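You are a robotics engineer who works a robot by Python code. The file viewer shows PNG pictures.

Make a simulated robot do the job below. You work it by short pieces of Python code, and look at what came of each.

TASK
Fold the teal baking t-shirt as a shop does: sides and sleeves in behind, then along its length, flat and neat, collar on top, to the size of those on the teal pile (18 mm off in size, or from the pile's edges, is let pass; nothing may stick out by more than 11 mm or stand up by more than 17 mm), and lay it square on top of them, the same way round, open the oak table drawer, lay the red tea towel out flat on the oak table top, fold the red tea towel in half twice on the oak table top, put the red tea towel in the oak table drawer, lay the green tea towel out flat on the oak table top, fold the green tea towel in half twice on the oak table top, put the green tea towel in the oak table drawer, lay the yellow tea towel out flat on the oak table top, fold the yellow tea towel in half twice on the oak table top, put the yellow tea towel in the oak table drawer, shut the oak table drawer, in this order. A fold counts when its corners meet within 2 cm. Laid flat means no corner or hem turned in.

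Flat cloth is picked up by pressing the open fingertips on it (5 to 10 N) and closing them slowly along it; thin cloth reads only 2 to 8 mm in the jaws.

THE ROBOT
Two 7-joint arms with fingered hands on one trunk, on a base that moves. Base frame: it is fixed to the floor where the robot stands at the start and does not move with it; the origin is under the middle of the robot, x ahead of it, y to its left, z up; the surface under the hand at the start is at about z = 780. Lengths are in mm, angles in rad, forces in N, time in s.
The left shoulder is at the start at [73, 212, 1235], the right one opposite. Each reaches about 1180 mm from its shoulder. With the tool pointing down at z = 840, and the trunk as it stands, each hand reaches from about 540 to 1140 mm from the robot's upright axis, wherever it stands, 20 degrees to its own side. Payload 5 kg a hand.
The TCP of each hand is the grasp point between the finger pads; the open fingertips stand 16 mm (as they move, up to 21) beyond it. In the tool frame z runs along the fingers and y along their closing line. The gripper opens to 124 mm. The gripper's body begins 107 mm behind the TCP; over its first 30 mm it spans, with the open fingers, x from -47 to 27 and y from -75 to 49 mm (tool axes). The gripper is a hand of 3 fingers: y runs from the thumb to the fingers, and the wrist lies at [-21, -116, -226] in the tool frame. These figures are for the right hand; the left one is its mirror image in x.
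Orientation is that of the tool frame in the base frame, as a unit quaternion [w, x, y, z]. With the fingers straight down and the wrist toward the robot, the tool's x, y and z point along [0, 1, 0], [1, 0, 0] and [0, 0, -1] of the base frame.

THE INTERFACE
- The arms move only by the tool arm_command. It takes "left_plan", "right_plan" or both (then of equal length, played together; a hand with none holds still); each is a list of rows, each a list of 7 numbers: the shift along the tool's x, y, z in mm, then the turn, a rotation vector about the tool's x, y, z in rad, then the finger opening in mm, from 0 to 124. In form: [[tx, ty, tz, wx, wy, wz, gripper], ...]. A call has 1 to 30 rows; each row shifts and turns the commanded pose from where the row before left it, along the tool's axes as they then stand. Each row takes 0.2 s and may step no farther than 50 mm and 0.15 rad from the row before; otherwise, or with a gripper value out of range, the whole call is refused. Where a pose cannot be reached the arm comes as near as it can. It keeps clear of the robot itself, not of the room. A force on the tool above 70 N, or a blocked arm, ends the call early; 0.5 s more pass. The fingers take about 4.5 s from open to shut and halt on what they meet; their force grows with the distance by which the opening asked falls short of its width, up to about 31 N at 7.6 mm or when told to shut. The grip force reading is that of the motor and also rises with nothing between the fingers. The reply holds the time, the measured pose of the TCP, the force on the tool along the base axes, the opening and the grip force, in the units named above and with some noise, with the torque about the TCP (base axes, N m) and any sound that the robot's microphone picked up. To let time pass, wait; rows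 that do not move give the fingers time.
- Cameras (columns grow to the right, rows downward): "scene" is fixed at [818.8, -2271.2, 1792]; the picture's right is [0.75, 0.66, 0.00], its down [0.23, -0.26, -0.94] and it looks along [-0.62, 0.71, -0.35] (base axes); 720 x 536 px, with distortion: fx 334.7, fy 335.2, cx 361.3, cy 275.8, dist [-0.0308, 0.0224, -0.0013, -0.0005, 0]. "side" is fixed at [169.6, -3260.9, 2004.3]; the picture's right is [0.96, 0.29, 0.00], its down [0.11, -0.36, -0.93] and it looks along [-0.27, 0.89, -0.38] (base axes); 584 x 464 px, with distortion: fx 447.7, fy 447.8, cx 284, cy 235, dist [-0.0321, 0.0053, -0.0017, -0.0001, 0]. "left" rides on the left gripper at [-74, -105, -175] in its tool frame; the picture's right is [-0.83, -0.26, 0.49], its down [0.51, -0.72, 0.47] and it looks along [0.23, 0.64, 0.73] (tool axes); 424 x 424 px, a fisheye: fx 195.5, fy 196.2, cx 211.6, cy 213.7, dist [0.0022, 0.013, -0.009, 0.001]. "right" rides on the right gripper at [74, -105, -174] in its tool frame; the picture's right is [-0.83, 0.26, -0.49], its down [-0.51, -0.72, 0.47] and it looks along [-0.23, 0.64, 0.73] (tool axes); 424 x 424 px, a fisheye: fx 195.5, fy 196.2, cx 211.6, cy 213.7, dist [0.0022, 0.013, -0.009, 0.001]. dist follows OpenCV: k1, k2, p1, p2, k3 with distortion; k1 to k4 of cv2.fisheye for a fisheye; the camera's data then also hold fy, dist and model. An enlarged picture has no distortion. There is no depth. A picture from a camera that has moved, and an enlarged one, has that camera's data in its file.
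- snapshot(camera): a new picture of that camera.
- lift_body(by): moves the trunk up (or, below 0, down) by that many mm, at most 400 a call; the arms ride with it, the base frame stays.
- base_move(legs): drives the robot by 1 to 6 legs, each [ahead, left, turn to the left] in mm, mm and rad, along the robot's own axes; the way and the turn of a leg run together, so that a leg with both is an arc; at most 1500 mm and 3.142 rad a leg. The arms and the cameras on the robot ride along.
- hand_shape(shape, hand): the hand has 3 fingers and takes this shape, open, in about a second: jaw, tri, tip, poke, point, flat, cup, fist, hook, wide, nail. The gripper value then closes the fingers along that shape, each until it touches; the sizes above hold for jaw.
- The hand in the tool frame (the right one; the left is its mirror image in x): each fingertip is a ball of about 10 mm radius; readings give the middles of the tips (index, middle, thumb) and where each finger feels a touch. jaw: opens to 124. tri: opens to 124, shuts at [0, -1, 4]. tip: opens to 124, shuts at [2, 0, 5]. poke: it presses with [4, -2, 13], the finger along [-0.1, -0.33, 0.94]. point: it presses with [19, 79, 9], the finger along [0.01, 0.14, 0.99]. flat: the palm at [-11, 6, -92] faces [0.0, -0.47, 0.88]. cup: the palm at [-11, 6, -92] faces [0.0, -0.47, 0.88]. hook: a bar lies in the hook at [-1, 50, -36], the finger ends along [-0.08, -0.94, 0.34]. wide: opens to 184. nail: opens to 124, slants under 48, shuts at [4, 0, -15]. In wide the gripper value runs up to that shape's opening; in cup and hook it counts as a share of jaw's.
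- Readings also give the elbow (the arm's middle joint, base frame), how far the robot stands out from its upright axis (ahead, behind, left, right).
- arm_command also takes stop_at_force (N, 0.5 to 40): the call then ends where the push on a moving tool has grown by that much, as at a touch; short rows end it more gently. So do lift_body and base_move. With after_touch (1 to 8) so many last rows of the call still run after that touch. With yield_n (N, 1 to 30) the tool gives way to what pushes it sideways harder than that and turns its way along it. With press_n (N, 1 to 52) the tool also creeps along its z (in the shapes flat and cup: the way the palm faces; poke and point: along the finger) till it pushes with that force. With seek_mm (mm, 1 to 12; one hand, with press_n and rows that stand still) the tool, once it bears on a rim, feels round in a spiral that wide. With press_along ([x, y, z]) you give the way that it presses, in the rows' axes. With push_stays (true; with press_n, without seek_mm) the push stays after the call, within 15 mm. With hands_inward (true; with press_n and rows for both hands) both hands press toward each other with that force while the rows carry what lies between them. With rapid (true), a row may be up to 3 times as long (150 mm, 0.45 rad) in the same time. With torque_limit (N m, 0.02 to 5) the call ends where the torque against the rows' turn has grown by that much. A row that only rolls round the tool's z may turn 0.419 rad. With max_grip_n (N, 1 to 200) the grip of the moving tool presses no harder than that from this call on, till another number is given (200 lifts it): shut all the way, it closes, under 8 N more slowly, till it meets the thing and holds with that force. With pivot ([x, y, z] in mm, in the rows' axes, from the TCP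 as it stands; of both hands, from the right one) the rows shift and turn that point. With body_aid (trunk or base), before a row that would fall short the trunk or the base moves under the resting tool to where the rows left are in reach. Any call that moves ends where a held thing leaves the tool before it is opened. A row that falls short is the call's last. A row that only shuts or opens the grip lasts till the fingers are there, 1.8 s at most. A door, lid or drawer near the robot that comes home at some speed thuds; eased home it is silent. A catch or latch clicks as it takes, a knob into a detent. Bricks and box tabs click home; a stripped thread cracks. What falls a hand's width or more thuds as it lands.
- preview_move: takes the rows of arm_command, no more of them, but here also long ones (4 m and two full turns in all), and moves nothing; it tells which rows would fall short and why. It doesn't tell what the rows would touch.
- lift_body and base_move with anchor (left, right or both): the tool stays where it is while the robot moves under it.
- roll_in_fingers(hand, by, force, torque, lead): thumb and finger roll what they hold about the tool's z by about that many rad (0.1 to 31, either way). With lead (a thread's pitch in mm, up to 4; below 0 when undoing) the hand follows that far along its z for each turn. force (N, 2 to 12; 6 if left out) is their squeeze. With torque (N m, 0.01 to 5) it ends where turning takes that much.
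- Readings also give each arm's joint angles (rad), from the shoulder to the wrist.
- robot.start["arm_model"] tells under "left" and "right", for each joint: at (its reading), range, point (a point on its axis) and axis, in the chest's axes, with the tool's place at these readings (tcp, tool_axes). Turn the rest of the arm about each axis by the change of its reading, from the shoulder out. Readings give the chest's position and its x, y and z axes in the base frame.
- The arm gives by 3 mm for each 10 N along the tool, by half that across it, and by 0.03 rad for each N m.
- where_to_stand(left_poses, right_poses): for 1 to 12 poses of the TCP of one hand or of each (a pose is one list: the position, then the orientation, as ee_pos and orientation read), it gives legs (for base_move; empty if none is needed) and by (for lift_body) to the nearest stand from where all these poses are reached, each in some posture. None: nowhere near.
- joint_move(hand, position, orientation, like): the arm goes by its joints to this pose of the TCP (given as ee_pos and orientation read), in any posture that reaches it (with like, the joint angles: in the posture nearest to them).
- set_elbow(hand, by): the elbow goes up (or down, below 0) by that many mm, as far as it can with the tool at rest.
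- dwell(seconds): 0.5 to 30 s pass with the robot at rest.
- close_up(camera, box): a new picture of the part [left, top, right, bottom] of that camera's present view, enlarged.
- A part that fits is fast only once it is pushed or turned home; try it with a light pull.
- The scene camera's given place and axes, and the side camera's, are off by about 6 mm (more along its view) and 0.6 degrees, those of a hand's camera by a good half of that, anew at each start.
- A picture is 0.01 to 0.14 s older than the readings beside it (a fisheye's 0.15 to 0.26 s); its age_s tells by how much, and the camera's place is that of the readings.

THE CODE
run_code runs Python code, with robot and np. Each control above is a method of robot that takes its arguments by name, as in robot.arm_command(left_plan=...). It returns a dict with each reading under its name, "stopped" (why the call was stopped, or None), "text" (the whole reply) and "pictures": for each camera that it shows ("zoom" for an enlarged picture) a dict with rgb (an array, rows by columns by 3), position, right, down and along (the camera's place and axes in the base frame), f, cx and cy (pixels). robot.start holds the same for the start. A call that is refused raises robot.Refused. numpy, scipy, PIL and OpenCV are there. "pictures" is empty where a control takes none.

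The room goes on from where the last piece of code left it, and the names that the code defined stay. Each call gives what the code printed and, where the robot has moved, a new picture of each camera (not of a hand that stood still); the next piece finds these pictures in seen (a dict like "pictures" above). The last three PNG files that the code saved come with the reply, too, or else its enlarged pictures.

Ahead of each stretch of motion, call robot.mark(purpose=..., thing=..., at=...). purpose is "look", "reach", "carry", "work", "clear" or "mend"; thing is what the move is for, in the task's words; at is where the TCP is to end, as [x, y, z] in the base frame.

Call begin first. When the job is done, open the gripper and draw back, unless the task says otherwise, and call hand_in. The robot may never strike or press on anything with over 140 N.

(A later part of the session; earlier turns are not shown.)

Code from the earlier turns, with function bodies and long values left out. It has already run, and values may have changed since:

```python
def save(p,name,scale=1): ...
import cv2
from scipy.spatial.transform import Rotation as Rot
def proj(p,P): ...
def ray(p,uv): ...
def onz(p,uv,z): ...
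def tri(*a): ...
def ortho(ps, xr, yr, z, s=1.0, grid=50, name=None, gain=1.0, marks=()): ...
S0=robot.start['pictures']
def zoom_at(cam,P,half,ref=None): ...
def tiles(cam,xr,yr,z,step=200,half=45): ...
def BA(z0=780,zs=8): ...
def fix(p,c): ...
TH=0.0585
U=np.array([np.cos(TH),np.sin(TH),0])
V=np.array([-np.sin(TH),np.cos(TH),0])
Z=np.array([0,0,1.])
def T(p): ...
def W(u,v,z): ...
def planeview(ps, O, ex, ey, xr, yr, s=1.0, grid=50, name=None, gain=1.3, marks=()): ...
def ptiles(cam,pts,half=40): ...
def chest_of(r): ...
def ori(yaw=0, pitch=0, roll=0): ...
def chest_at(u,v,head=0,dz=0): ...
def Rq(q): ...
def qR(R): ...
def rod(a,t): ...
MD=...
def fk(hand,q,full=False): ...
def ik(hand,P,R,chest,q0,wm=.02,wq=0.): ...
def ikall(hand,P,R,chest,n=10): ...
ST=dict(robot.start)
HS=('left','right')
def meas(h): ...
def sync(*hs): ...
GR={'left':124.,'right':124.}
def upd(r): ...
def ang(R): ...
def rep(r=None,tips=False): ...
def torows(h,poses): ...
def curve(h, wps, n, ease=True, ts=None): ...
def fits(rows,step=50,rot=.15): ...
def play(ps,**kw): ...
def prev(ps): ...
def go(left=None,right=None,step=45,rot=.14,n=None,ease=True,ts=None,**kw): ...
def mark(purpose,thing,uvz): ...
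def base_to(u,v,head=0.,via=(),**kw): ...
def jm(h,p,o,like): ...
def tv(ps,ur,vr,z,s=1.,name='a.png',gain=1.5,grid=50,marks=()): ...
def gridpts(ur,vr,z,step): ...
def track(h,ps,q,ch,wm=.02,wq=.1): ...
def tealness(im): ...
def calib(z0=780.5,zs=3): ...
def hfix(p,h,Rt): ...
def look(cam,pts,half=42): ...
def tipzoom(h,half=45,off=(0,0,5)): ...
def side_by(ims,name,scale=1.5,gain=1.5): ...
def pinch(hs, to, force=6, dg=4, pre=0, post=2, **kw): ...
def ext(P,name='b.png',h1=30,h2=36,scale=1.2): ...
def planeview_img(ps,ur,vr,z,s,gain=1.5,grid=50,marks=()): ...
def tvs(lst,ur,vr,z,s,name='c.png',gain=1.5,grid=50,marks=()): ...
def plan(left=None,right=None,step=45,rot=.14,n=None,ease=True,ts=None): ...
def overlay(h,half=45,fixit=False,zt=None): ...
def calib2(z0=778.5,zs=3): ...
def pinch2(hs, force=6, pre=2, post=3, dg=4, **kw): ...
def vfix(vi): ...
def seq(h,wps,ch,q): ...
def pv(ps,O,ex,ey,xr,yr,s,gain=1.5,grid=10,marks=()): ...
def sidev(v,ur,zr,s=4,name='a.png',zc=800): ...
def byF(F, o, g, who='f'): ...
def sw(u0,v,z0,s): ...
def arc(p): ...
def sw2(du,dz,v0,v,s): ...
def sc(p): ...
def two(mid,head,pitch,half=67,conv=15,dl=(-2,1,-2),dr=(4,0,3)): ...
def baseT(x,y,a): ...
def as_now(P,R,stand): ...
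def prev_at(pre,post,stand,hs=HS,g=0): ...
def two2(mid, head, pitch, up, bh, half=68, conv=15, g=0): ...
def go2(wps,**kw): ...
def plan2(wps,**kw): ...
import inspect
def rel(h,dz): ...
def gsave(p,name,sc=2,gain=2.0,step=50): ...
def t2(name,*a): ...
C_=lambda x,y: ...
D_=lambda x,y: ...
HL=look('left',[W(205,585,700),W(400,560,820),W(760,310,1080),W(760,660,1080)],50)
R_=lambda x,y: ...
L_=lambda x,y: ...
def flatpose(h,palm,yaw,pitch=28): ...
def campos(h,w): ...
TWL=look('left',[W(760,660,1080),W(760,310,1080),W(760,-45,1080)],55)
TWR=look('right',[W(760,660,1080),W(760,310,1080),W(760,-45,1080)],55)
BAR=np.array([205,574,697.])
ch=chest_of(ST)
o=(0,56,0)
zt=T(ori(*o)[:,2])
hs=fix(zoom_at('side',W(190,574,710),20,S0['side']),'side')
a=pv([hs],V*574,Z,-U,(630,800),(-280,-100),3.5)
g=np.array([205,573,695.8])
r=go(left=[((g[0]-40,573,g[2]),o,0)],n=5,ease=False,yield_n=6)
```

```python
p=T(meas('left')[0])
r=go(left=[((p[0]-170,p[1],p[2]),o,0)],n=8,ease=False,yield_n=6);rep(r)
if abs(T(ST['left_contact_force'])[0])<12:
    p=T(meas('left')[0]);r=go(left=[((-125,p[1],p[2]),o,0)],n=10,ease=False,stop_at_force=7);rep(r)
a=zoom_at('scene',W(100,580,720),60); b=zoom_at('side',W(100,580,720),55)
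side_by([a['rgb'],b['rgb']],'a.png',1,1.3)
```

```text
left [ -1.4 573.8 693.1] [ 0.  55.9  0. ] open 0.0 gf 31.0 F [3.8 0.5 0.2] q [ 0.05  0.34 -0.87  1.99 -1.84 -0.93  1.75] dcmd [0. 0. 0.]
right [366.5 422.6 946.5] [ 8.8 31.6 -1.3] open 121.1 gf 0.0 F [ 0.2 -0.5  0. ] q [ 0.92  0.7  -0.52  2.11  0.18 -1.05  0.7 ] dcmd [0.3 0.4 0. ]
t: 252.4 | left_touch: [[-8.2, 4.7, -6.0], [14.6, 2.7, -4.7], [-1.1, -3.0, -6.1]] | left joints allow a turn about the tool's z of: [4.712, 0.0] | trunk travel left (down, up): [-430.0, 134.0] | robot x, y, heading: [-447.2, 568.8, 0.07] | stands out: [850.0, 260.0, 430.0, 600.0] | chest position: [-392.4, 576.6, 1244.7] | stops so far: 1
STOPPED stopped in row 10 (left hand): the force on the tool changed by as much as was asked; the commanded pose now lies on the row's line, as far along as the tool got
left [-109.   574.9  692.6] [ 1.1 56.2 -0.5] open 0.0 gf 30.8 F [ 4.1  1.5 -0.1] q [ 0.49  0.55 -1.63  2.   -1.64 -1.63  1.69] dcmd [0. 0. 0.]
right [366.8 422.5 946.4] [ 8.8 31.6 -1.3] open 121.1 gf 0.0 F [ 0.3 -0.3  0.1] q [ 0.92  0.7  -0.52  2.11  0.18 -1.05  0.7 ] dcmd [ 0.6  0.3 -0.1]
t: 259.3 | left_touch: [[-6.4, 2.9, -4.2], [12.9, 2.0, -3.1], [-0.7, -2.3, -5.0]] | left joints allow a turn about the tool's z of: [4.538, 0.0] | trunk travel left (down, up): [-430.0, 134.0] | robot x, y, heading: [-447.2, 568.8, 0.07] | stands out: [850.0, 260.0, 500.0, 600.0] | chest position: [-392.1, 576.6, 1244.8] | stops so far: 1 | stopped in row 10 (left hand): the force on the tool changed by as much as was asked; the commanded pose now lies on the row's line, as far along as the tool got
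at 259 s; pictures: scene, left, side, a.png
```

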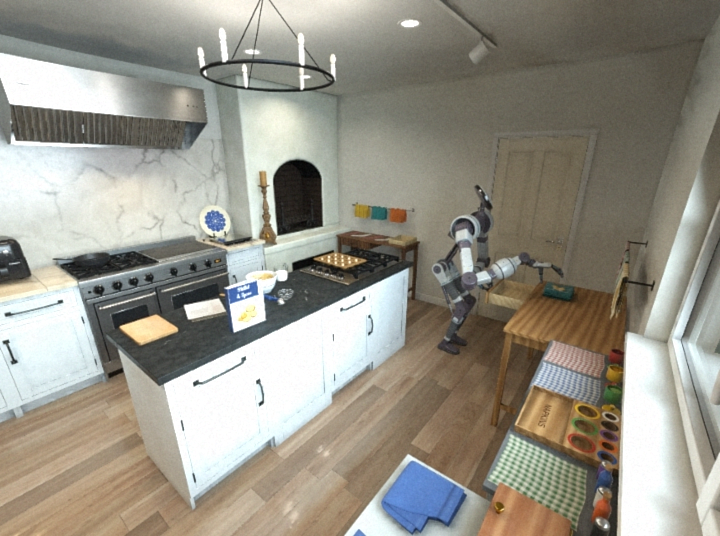

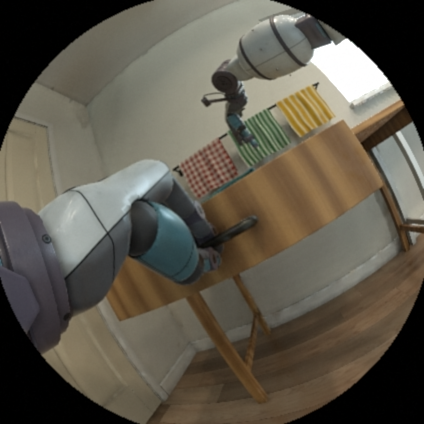

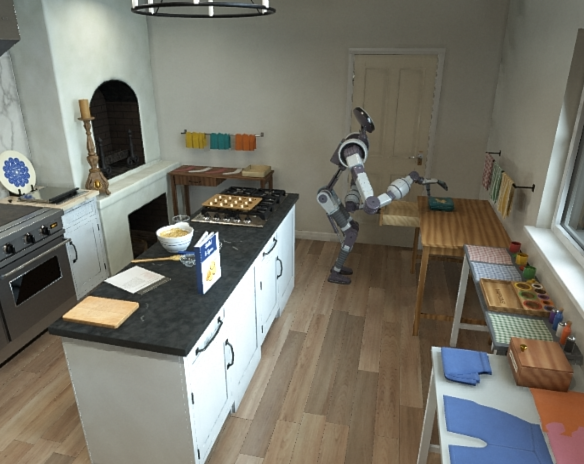

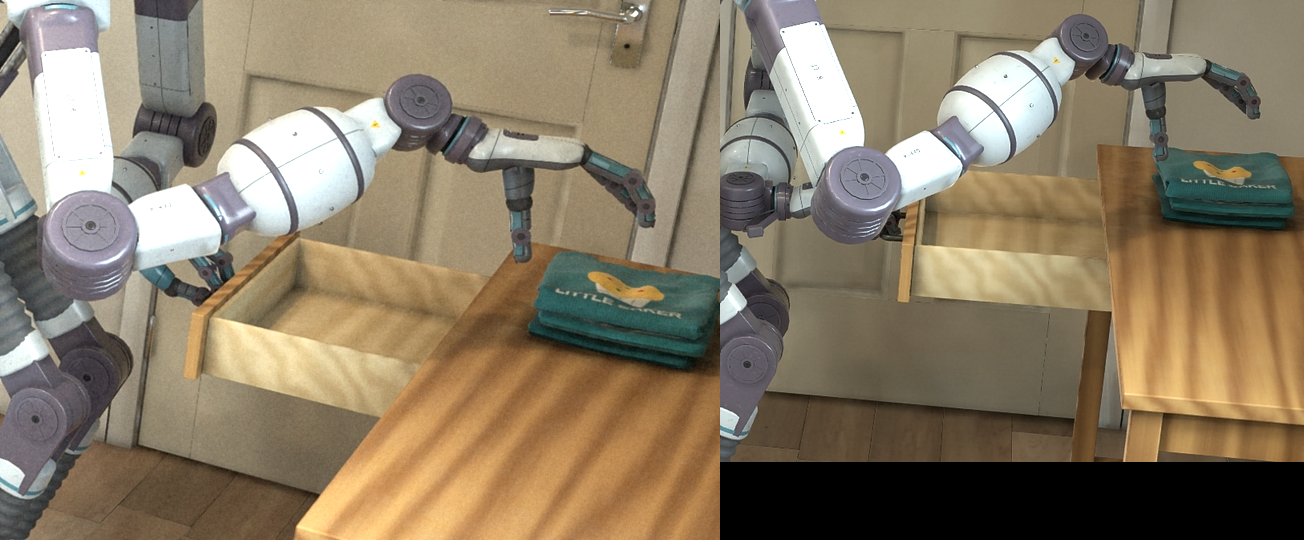

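```python
ims=[]
for v in(660,310,-45):
    ims.append(fix(zoom_at('scene',W(770,v,1070)+np.array([25,-60,0]),36,S0['scene']),'scene'))
sd=[fix(zoom_at('side',W(770,v,1070),30,S0['side']),'side') for v in(660,310,-45)]
side_by([ims[0],ims[2]],'a.png',1.1,1.3);side_by([sd[0],sd[2]],'b.png',1.4,1.3)
RR=look('right',[W(760,v,1070) for v in(660,310)],70)
side_by([RR[1],RR[2],TWL[1]],'c.png',1.3,1.7)
```

```text
at 259 s; pictures: a.png, b.png, c.png
```

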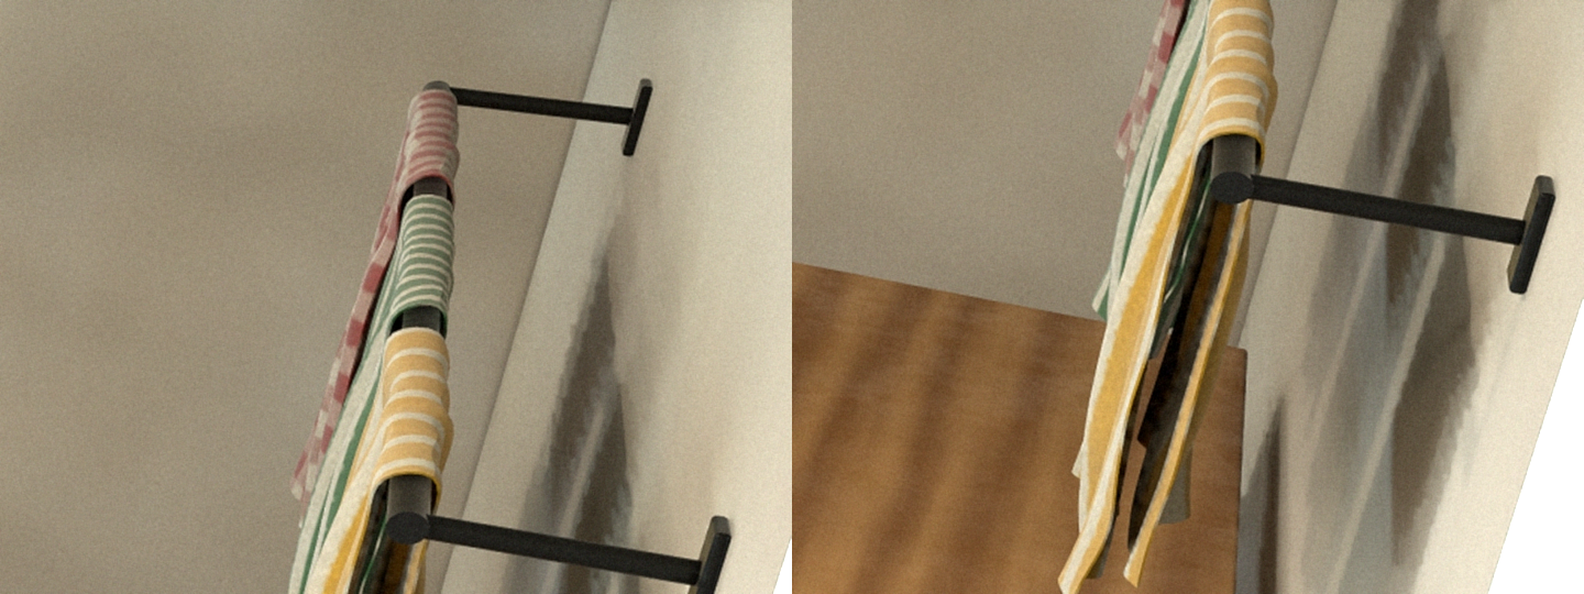

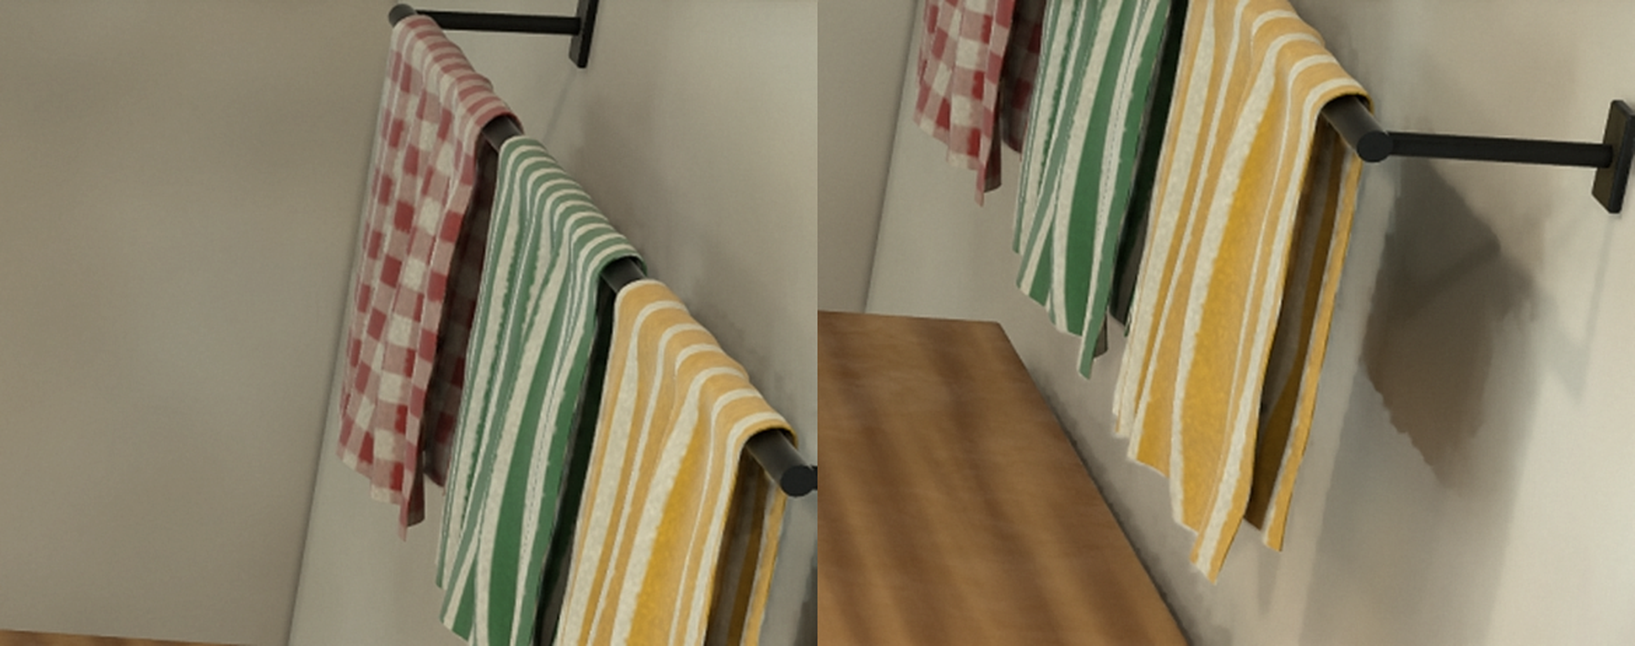

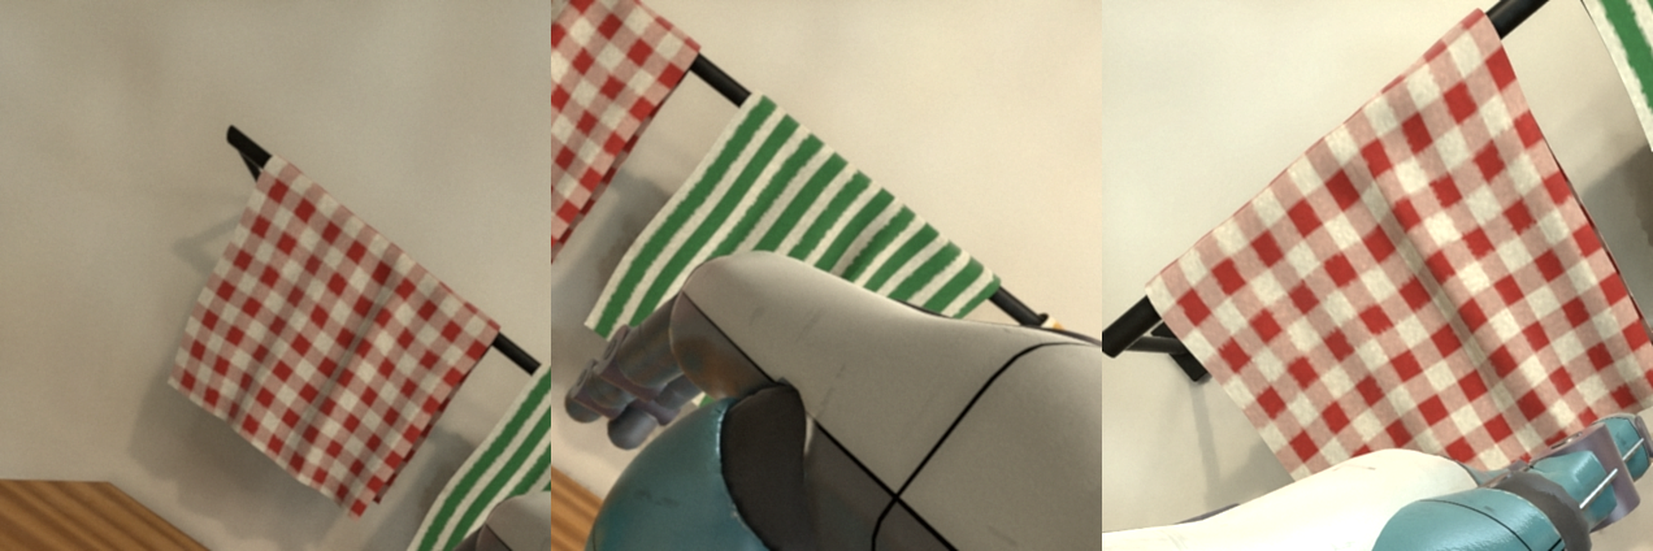

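```python
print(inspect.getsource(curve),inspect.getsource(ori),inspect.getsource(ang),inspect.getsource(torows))
RR=look('right',[W(760,v,z) for v in(780,660,540,430,310) for z in(990,1150)],36)
a=pv(RR,U*755,Z,V,(930,1240),(380,860),2,1.8,20)
b=pv(TWR,U*755,Z,V,(930,1240),(380,860),2,1.8,20)
save(np.vstack([a,b]),'a.png')
S1=fix(zoom_at('side',W(765,520,985),14,S0['side']),'side');S2=fix(zoom_at('side',W(765,800,985),14,S0['side']),'side')
save(np.hstack([pv([S1],V*515,Z,-U,(940,1040),(-810,-710),6,1.5),pv([S2],V*810,Z,-U,(940,1040),(-810,-710),6,1.5)]),'b.png')
```

```text
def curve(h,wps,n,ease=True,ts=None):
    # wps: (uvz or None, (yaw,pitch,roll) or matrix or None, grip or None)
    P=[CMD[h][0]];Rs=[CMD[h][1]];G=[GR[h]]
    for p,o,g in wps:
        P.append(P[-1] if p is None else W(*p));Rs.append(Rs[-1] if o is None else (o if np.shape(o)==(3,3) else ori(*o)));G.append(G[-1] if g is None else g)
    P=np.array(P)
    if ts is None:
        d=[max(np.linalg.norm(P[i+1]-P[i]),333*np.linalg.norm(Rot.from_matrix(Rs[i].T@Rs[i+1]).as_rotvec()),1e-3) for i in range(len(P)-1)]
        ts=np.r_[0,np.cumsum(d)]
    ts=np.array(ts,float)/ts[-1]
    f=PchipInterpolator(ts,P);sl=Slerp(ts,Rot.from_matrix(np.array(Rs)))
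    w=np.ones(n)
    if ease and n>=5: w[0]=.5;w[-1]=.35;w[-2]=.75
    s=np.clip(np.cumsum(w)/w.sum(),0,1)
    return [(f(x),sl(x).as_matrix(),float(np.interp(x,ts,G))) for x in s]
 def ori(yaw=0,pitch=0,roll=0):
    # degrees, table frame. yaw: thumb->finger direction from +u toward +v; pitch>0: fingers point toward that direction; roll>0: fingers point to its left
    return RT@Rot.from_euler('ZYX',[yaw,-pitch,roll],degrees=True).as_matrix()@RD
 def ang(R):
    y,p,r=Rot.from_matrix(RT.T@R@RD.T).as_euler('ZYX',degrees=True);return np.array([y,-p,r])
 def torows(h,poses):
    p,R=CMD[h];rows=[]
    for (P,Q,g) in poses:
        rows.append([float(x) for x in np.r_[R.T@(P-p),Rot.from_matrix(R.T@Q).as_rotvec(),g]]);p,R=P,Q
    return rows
at 259 s; pictures: a.png, b.png
```

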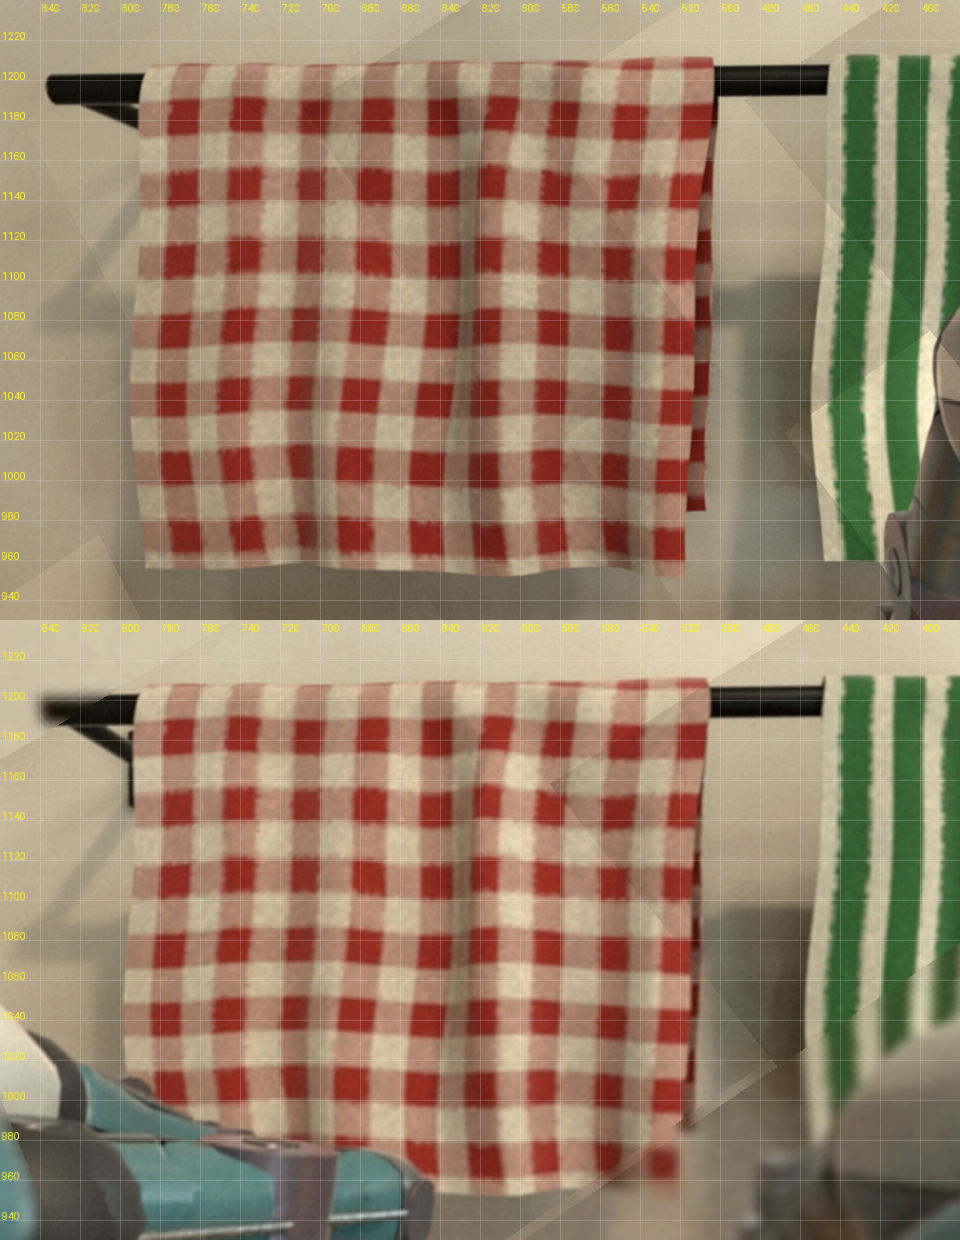

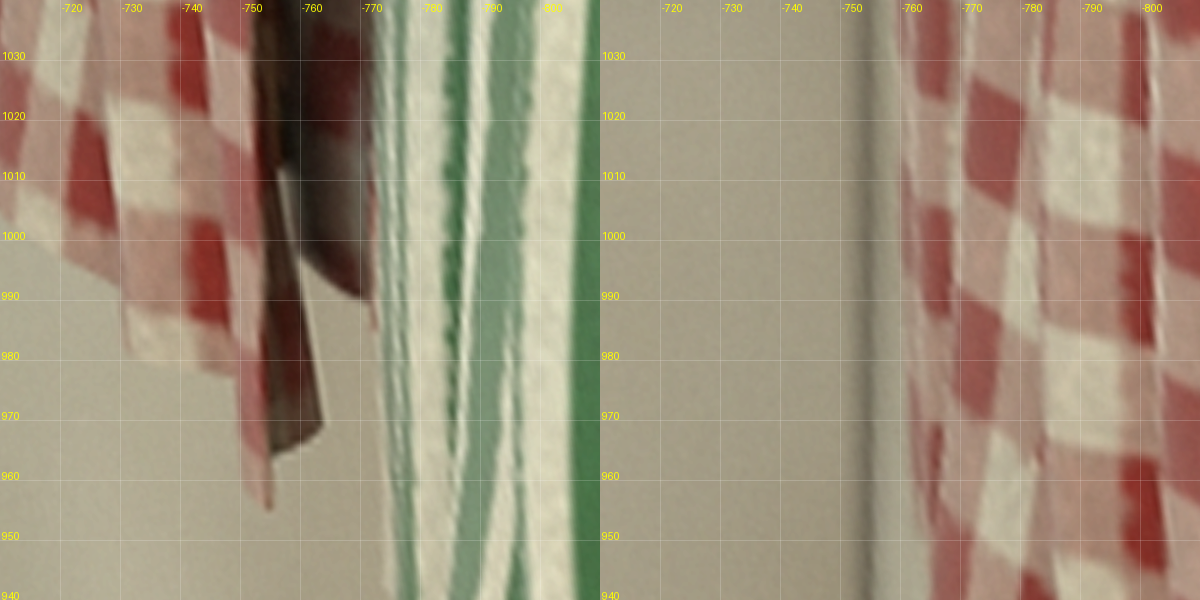

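```python
def Jo(h,al,be,yaw=90):
    s=1 if h=='right' else -1
    return Rot.from_rotvec(-np.radians(be)*V).as_matrix()@ori(s*yaw,al,0)
print([T(Jo('right',42,65)[:,i]).round(2) for i in range(3)])
def ikm(h,p,R,ch,q):
    s=ik(h,W(*p),R,ch,q,.02,.02);s=ik(h,W(*p),R,ch,s[0],.02,.002)
    return s
qn=[1.3,.5,-1.0,1.5,.5,-1,.3]
for ub in(-300,-250):
  for al,be in((42,65),(32,65),(32,45),(25,60)):
    ch=chest_at(ub,660);s=ikm('right',(755,540,973),Jo('right',al,be),ch,qn)
    print(ub,al,be,s[0].round(2),round(s[1]),round(s[2],2),round(s[4],2),T(s[3][3]).round(-1),T(s[3][5]).round(-1))
sv=fix(zoom_at('side',W(-250,500,600),60,S0['side']),'side')
save(np.hstack([pv([sv],V*480,Z,-U,(200,1000),(-100,600),1,1.4,50),pv([sv],V*575,Z,-U,(200,1000),(-100,600),1,1.4,50)]),'a.png')
```

```text
[array([-0.42,  0.  , -0.91]), array([-0.61,  0.74,  0.28]), array([ 0.67,  0.67, -0.31])]
-300 42 65 [ 1.81  0.23 -1.28  0.17 -0.33  1.4   0.24] 8 0.05 0.13 [ 230.  370. 1130.] [ 660.  310. 1030.]
-300 32 65 [ 1.72  0.39 -1.14  0.58 -0.54  1.09  0.38] 0 0.0 0.55 [ 210.  290. 1100.] [ 650.  320. 1050.]
-300 32 45 [ 1.78  0.15 -0.18  0.21  1.53 -1.4  -2.42] 2 0.01 0.17 [ 240.  380. 1140.] [ 670.  320. 1080.]
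-300 25 60 [ 1.7   0.46 -1.12  0.76 -0.69  0.91  0.62] 0 0.0 0.73 [ 200.  270. 1100.] [ 630.  340. 1070.]
-250 42 65 [ 1.7   0.45 -1.17  0.65 -0.43  1.24  0.34] 0 0.0 0.61 [ 240.  270. 1090.] [ 680.  300. 1030.]
-250 32 65 [ 1.63  0.56 -1.1   0.93 -0.59  0.94  0.48] 0 0.0 0.9 [ 220.  220. 1080.] [ 650.  320. 1050.]
-250 32 45 [ 1.52  0.3  -0.39  0.78  1.75 -1.32 -2.13] 0 0.0 0.68 [ 240.  320. 1030.] [ 680.  320. 1080.]
-250 25 60 [ 1.37  0.34 -0.36  1.05  1.66 -1.13 -2.22] 0 0.0 0.74 [200. 300. 980.] [ 630.  340. 1070.]
at 259 s; pictures: a.png
```

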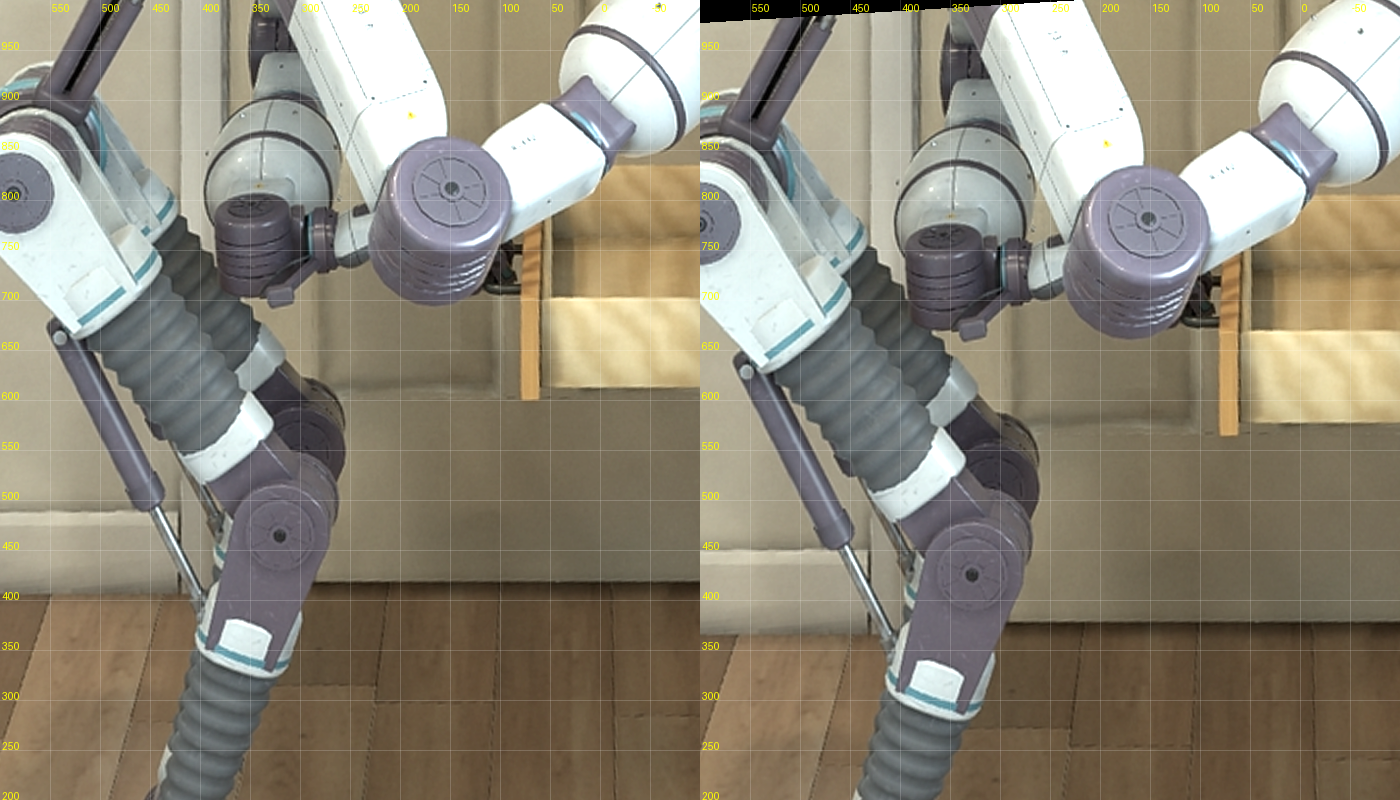

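```python
def byT(Tp,R,g): return (tuple(T(W(*Tp)+R@np.array([0,g/2+9,-3.5]))),R,g)
def now(w,stand):
    P,R=as_now(W(*w[0]),w[1] if np.shape(w[1])==(3,3) else ori(*w[1]),stand);return (tuple(T(P)),R,w[2])
def pvw(ps,tips=False):
    n=len(next(iter(ps.values())));idx=np.unique(np.round(np.linspace(0,n-1,min(n,30))).astype(int))
    t=robot.preview_move(**{h+'_plan':torows(h,[ps[h][i] for i in idx]) for h in ps})['text']
    print(n,'rows:',' / '.join(l for l in t.split('\n') if tips or 'fingertips' not in l))
stand=(-240,657,0)
AL,BE=38,65
JR,JL=Jo('right',AL,BE),Jo('left',AL,BE)
preR=byT((715,478,968),JR,44);preL=byT((715,836,968),JL,44)
sync()
p=T(meas('left')[0]);zt=T(meas('left')[1][:,2])
wl=[(tuple(p-32*zt),None,30),(tuple(p+np.array([-35,60,130])),(-8,45,0),44),((130,740,980),Jo('left',35,15,35),44),now(preL,stand)]
wr=[((370,420,955),Jo('right',32,3,15),100),((390,420,965),Jo('right',32,15,30),70),((440,420,975),Jo('right',35,35,55),44),now(preR,stand)]
print(wl[-1][0],wr[-1][0])
ps=plan(left=wl,right=wr);pvw(ps)
for h,w in(('left',wl),('right',wr)):
    q=ST[h+'_joint angles']
    for P,R,g in ps[h][2::3]+ps[h][-1:]:
        s=ikm(h,T(P),R,chest_of(ST),q);q=s[0];print(h,T(P).round(),q.round(2),round(s[1]),round(s[4],2),T(s[3][3]).round(-1))
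```

```text
(np.float64(520.1596931405055), np.float64(761.4439866262974), np.float64(977.2314803304363)) (np.float64(523.7643227686772), np.float64(448.01174987142406), np.float64(977.2314803304363))
27 rows: left hand would fall short: row 6, 7, 8, 9, 10, 11, 12, 13, 14 (row 6: joint 4 at its end (1 is at the shoulder); short by 28.0 mm and 0.052 rad; another posture of the arm reaches the last pose; with body_aid the robot looks for a place from which the rows are in reach)
left [-143.  595.  761.] [-0.04  0.58 -1.14  2.25 -1.81 -1.15  1.6 ] 0 0.26 [-540. 1040.  870.]
left [-137.  651.  848.] [-0.1   0.78 -1.07  2.5  -1.7  -1.04  1.51] 12 0.01 [-530. 1120.  920.]
left [-62. 693. 916.] [ 0.04  1.   -0.92  2.5  -1.73 -0.91  1.8 ] 42 0.01 [-450. 1200.  970.]
left [ 52. 726. 967.] [-0.01  0.9  -0.16  2.5  -0.68 -0.14  1.24] 38 0.01 [-460. 1180.  950.]
left [155. 743. 980.] [ 0.48  1.15 -0.43  2.48 -0.15 -0.37  0.92] 0 0.04 [-310. 1240. 1030.]
left [250. 754. 980.] [ 0.89  1.17 -0.73  2.2  -0.13 -0.03  0.77] 0 0.32 [-240. 1240. 1050.]
left [347. 762. 979.] [ 1.17  1.05 -0.89  1.87 -0.43  0.34  0.86] 0 0.64 [-160. 1210. 1050.]
left [448. 764. 978.] [ 1.33  0.84 -0.88  1.48 -0.6   0.75  0.73] 0 1.04 [ -80. 1150. 1030.]
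left [520. 761. 977.] [ 1.52  0.68 -1.    1.13 -0.59  1.02  0.5 ] 0 0.99 [  -0. 1090. 1050.]
left [520. 761. 977.] [ 1.52  0.69 -1.01  1.13 -0.58  1.01  0.49] 0 0.99 [  -0. 1090. 1060.]
right [372. 420. 957.] [ 0.95  0.84 -0.58  2.08  0.27 -0.79  0.7 ] 0 0.43 [-150.   50.  950.]
right [385. 420. 963.] [ 0.97  0.9  -0.62  2.01  0.34 -0.5   0.58] 0 0.5 [-160.   30.  970.]
right [401. 420. 968.] [ 1.07  0.97 -0.76  1.92  0.43 -0.21  0.44] 0 0.6 [-150.   10. 1010.]
right [420. 420. 973.] [ 1.26  1.02 -1.    1.79  0.28  0.08  0.54] 0 0.72 [-120.   -0. 1050.]
right [441. 420. 975.] [ 1.29  0.97 -0.99  1.64 -0.08  0.34  0.75] 0 0.87 [-110.   10. 1050.]
right [461. 423. 976.] [ 1.29  0.89 -0.91  1.51 -0.36  0.55  0.81] 0 1.0 [ -80.   40. 1030.]
right [484. 430. 977.] [ 1.34  0.81 -0.88  1.38 -0.51  0.75  0.75] 0 1.14 [ -50.   60. 1020.]
right [507. 440. 977.] [ 1.44  0.74 -0.93  1.23 -0.57  0.92  0.61] 0 1.09 [ -20.   90. 1040.]
right [524. 448. 977.] [ 1.52  0.69 -1.01  1.12 -0.57  1.03  0.49] 0 0.98 [  10.  110. 1060.]
right [524. 448. 977.] [ 1.53  0.7  -1.02  1.12 -0.56  1.02  0.49] 0 0.98 [  10.  110. 1060.]
at 259 s; pictures: scene, side
```

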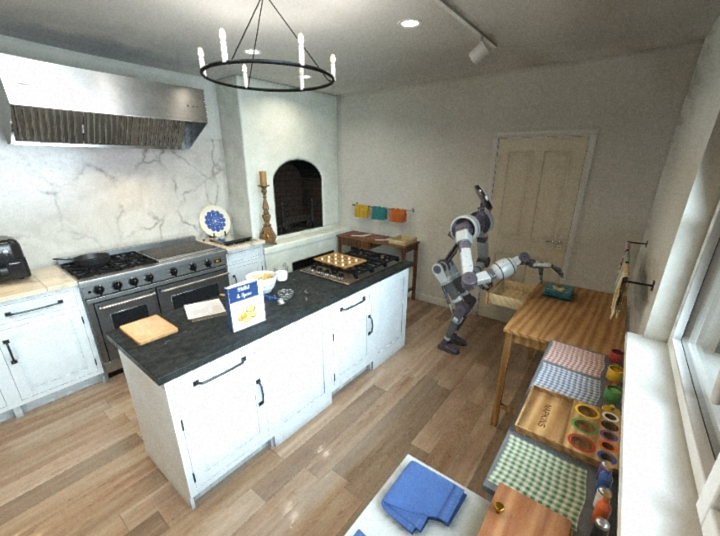

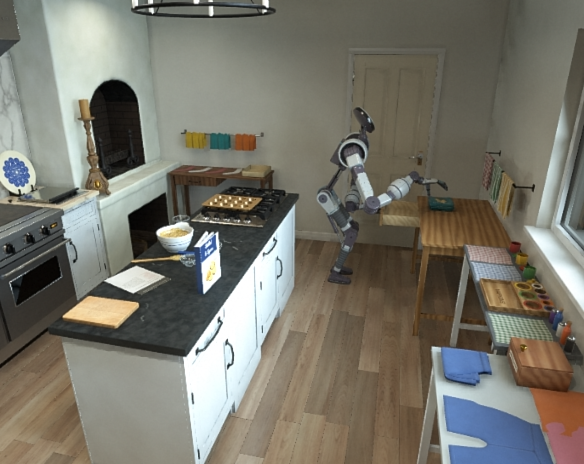

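```python
wl=[(tuple(p-30*zt),None,30),((-125,578,795),(0,57,0),36),((10,592,840),(-3,55,0),44),((180,655,905),Jo('left',48,10,15),44),((340,735,965),Jo('left',40,30,45),44),now(preL,stand)]
ps=plan(left=wl,right=wr);pvw(ps)
t=robot.preview_move(**{h+'_plan':torows(h,ps[h][:30]) for h in ps})['text']
if t.startswith('every'):
    mark('clear','oak table drawer',tuple(p-30*zt))
    r=go(left=[(None,None,28)],n=2)
    ps=plan(left=wl,right=wr)
    mark('reach','red tea towel',wl[-1][0])
    r=play(ps);rep(r)
    for h in HS: print(h,T(ST[h+'_elbow']).round(0))
```

```text
27 rows: every row is in reach
left [519.5 752.9 979.8] [-125.1   14.9   70. ] open 43.4 gf 0.0 F [ 0.7  0.3 -0.1] q [ 2.16  0.64 -2.28  1.13 -2.53 -1.02  3.  ] dcmd [-0.7 -8.5  2.6]
right [523.5 448.1 976.5] [126.   15.2 -69.7] open 44.6 gf 0.1 F [ 0.4 -0.1 -0.1] q [ 1.78  0.75 -1.53  1.11 -0.1   0.96  0.24] dcmd [-0.3  0.  -0.7]
t: 267.8 | left joints allow a turn about the tool's z of: [0.873, -0.349] | right joints allow a turn about the tool's z of: [4.887, -2.967] | trunk travel left (down, up): [-430.0, 134.0] | robot x, y, heading: [-447.2, 568.8, 0.07] | stands out: [980.0, 260.0, 570.0, 590.0] | chest position: [-392.8, 576.4, 1244.7] | stops so far: 1
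left [  54. 1079. 1255.]
right [  26.   90. 1138.]
at 268 s; pictures: scene, right, left, side
```

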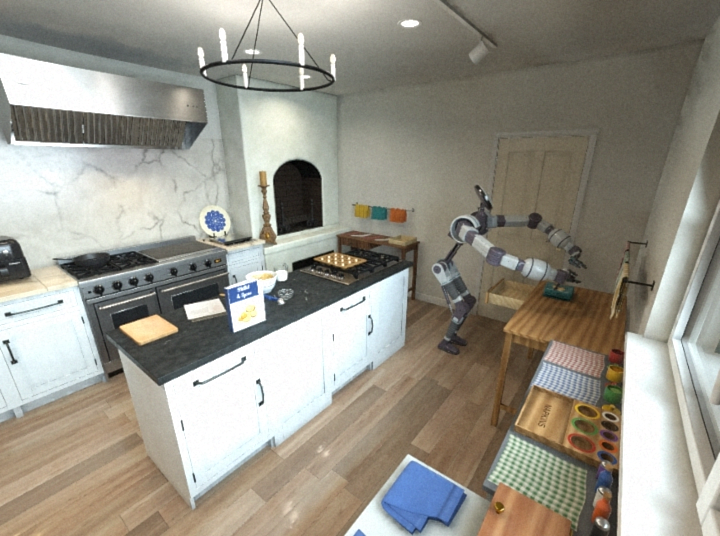

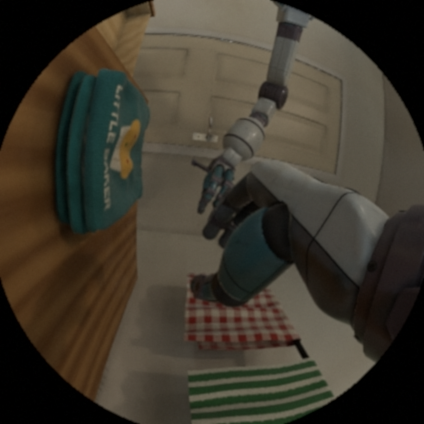

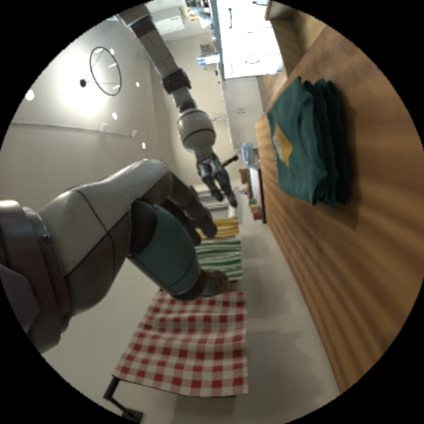

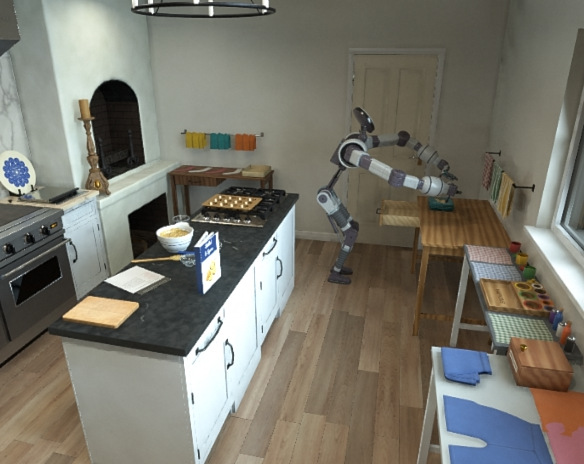

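```python
print(MD['left']['rg'].round(2).tolist())
mark('reach','red tea towel',preL[0])
r=base_to(-242,657,0.);rep(r,True)
x,y,a=ST['robot x, y, heading'];print(T([x,y,0]),np.degrees(a-TH))
CR=look('right',[W(758,525,968)],45);CL=look('left',[W(760,790,968)],45)
save(np.hstack([gsave(CL[1],None,1.8,1.5),gsave(CR[1],None,1.8,2.0)]),'a.png')
```

```text
[[-1.15, 2.97], [-0.4, 2.57], [-2.57, 2.57], [0.03, 2.51], [-2.86, 2.86], [-2.01, 2.01], [-3.0, 3.0]]
left [691.4 803.9 980.7] [-125.8   15.    70. ] open 43.4 gf 0.1 F [ 0.7 -0.1  0.5] q [ 2.16  0.64 -2.28  1.13 -2.53 -1.02  3.  ] dcmd [0. 0. 0.]
    tips [[-8.7, 30.5, 5.6], [15.3, 30.9, 4.6], [-0.5, -32.6, 2.8]] [[674.5, 776.5, 978.9], [683.6, 776.8, 1001.1], [711.6, 827.6, 970.9]]
right [691.2 499.  977.3] [125.3  15.2 -69.8] open 44.6 gf 0.1 F [ 0.5 -0.7  0.3] q [ 1.78  0.75 -1.53  1.11 -0.1   0.96  0.24] dcmd [0. 0. 0.]
    tips [[7.8, 32.0, 5.2], [-14.3, 31.2, 4.1], [0.1, -33.1, 2.7]] [[673.7, 527.5, 976.9], [682.8, 526.1, 997.1], [711.5, 474.6, 967.6]]
t: 269.9 | trunk travel left (down, up): [-430.0, 134.0] | robot x, y, heading: [-279.2, 648.7, 0.056] | stands out: [980.0, 260.0, 570.0, 590.0] | chest position: [-227.3, 649.8, 1245.0] | stops so far: 1
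[-240.79508156  663.91419528    0.        ] -0.14323944878270595
at 270 s; pictures: scene, right, left, side, a.png
```

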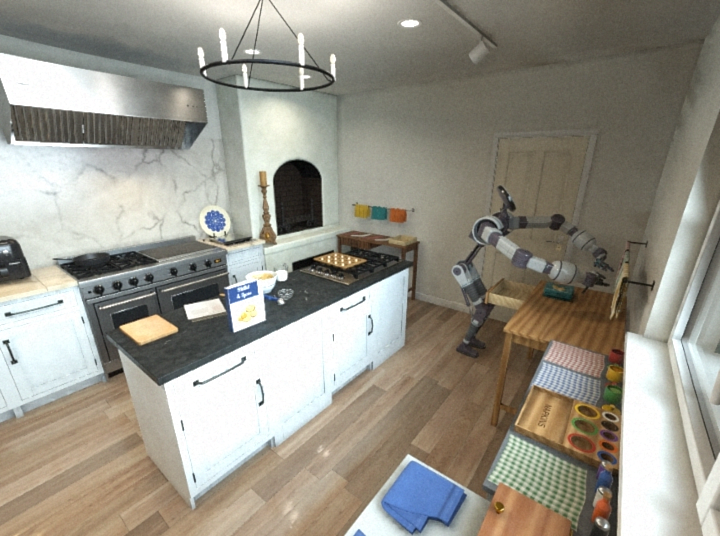

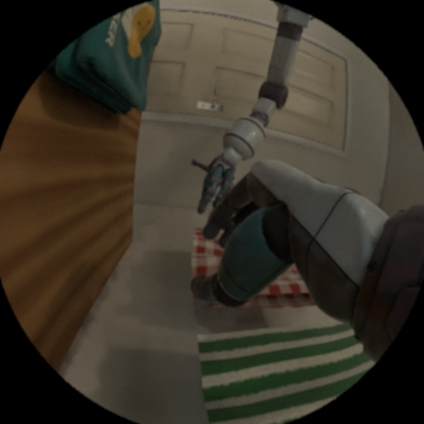

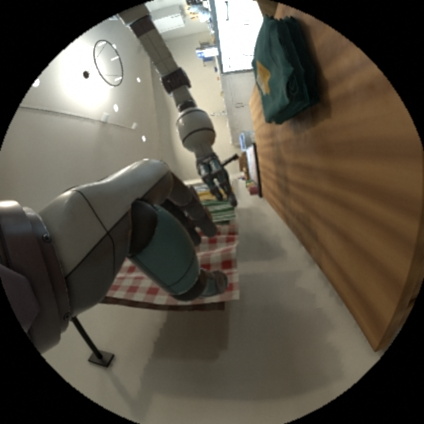

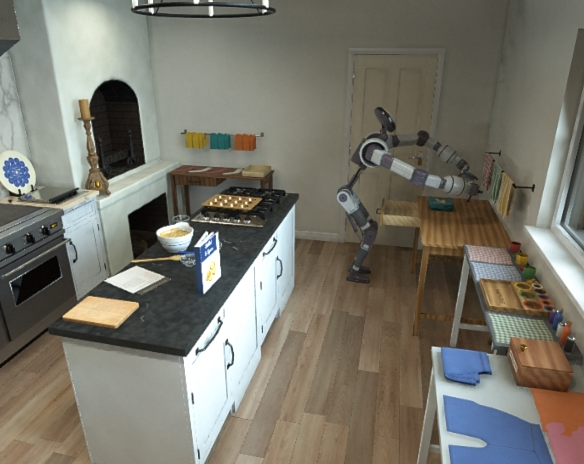

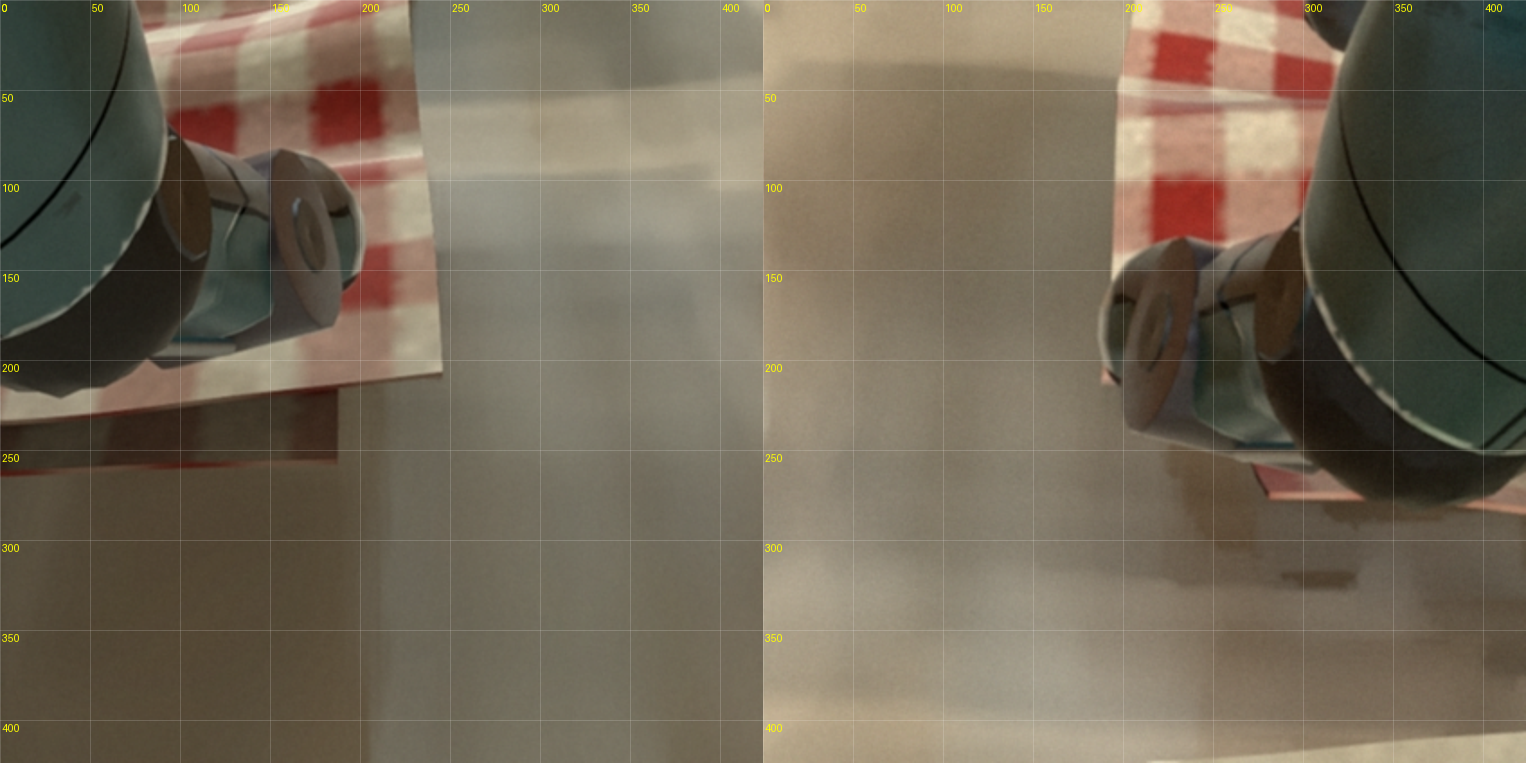

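```python
def lsave(lst,name,sc=1.8,gain=1.8): save(np.hstack([gsave(p,None,sc,gain) for p in lst]),name)
def via(ps,P):
    # pixel of P in the sharpest tile that shows it
    best=None
    for p in ps:
        uv=proj(p,P);h,w=p['rgb'].shape[:2]
        if 2<uv[0]<w-2 and 2<uv[1]<h-2: best=(p,uv)
    return best
L_=lambda x,y:(CL[1],(x/1.8,y/1.8));R_=lambda x,y:(CR[1],((x-763)/1.8,y/1.8))
t2('R front',R_(1102,383),via(RR,W(755,522.5,952)));t2('R back',R_(1269,497),via(RR,W(755,512,985)))
t2('L front',L_(442,373),via(RR,W(755,792,956)))
save(np.vstack([pv(TWL,U*755,Z,V,(930,1040),(480,860),3,1.8,10),pv(HL,U*755,Z,V,(930,1040),(480,860),3,1.5,10)]),'a.png')
for nm,(p,uv) in(('Lf',L_(442,373)),('Lb',L_(337,462))):
    o,d=ray(p,uv);o=T(o);d=T(d);print(nm,[(o+d*(v-o[1])/d[1]).round(1) for v in(790,800,810)])
S1=fix(zoom_at('side',W(745,640,975),20,S0['side']),'side');S2=fix(zoom_at('scene',W(745,640,985)+np.array([25,-60,0]),20,S0['scene']),'scene')
save(np.hstack([pv([S1],V*800,Z,-U,(830,1030),(-850,-660),4,1.5),pv([S2],V*800,Z,-U,(830,1030),(-850,-660),4,1.5)]),'b.png')
```

```text
R front [759.4 521.7 956.7] [5.5, 5.5]
R back [773.  511.5 988.4] [5.5, 5.5]
L front [766.3 798.3 953.4] [0.9, 0.9]
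Lf [array([773.2, 790. , 952.8]), array([764.7, 800. , 952.4]), array([756.3, 810. , 951.9])]
Lb [array([792.4, 790. , 975.3]), array([783.1, 800. , 973.8]), array([773.7, 810. , 972.3])]
at 270 s; pictures: a.png, b.png
```

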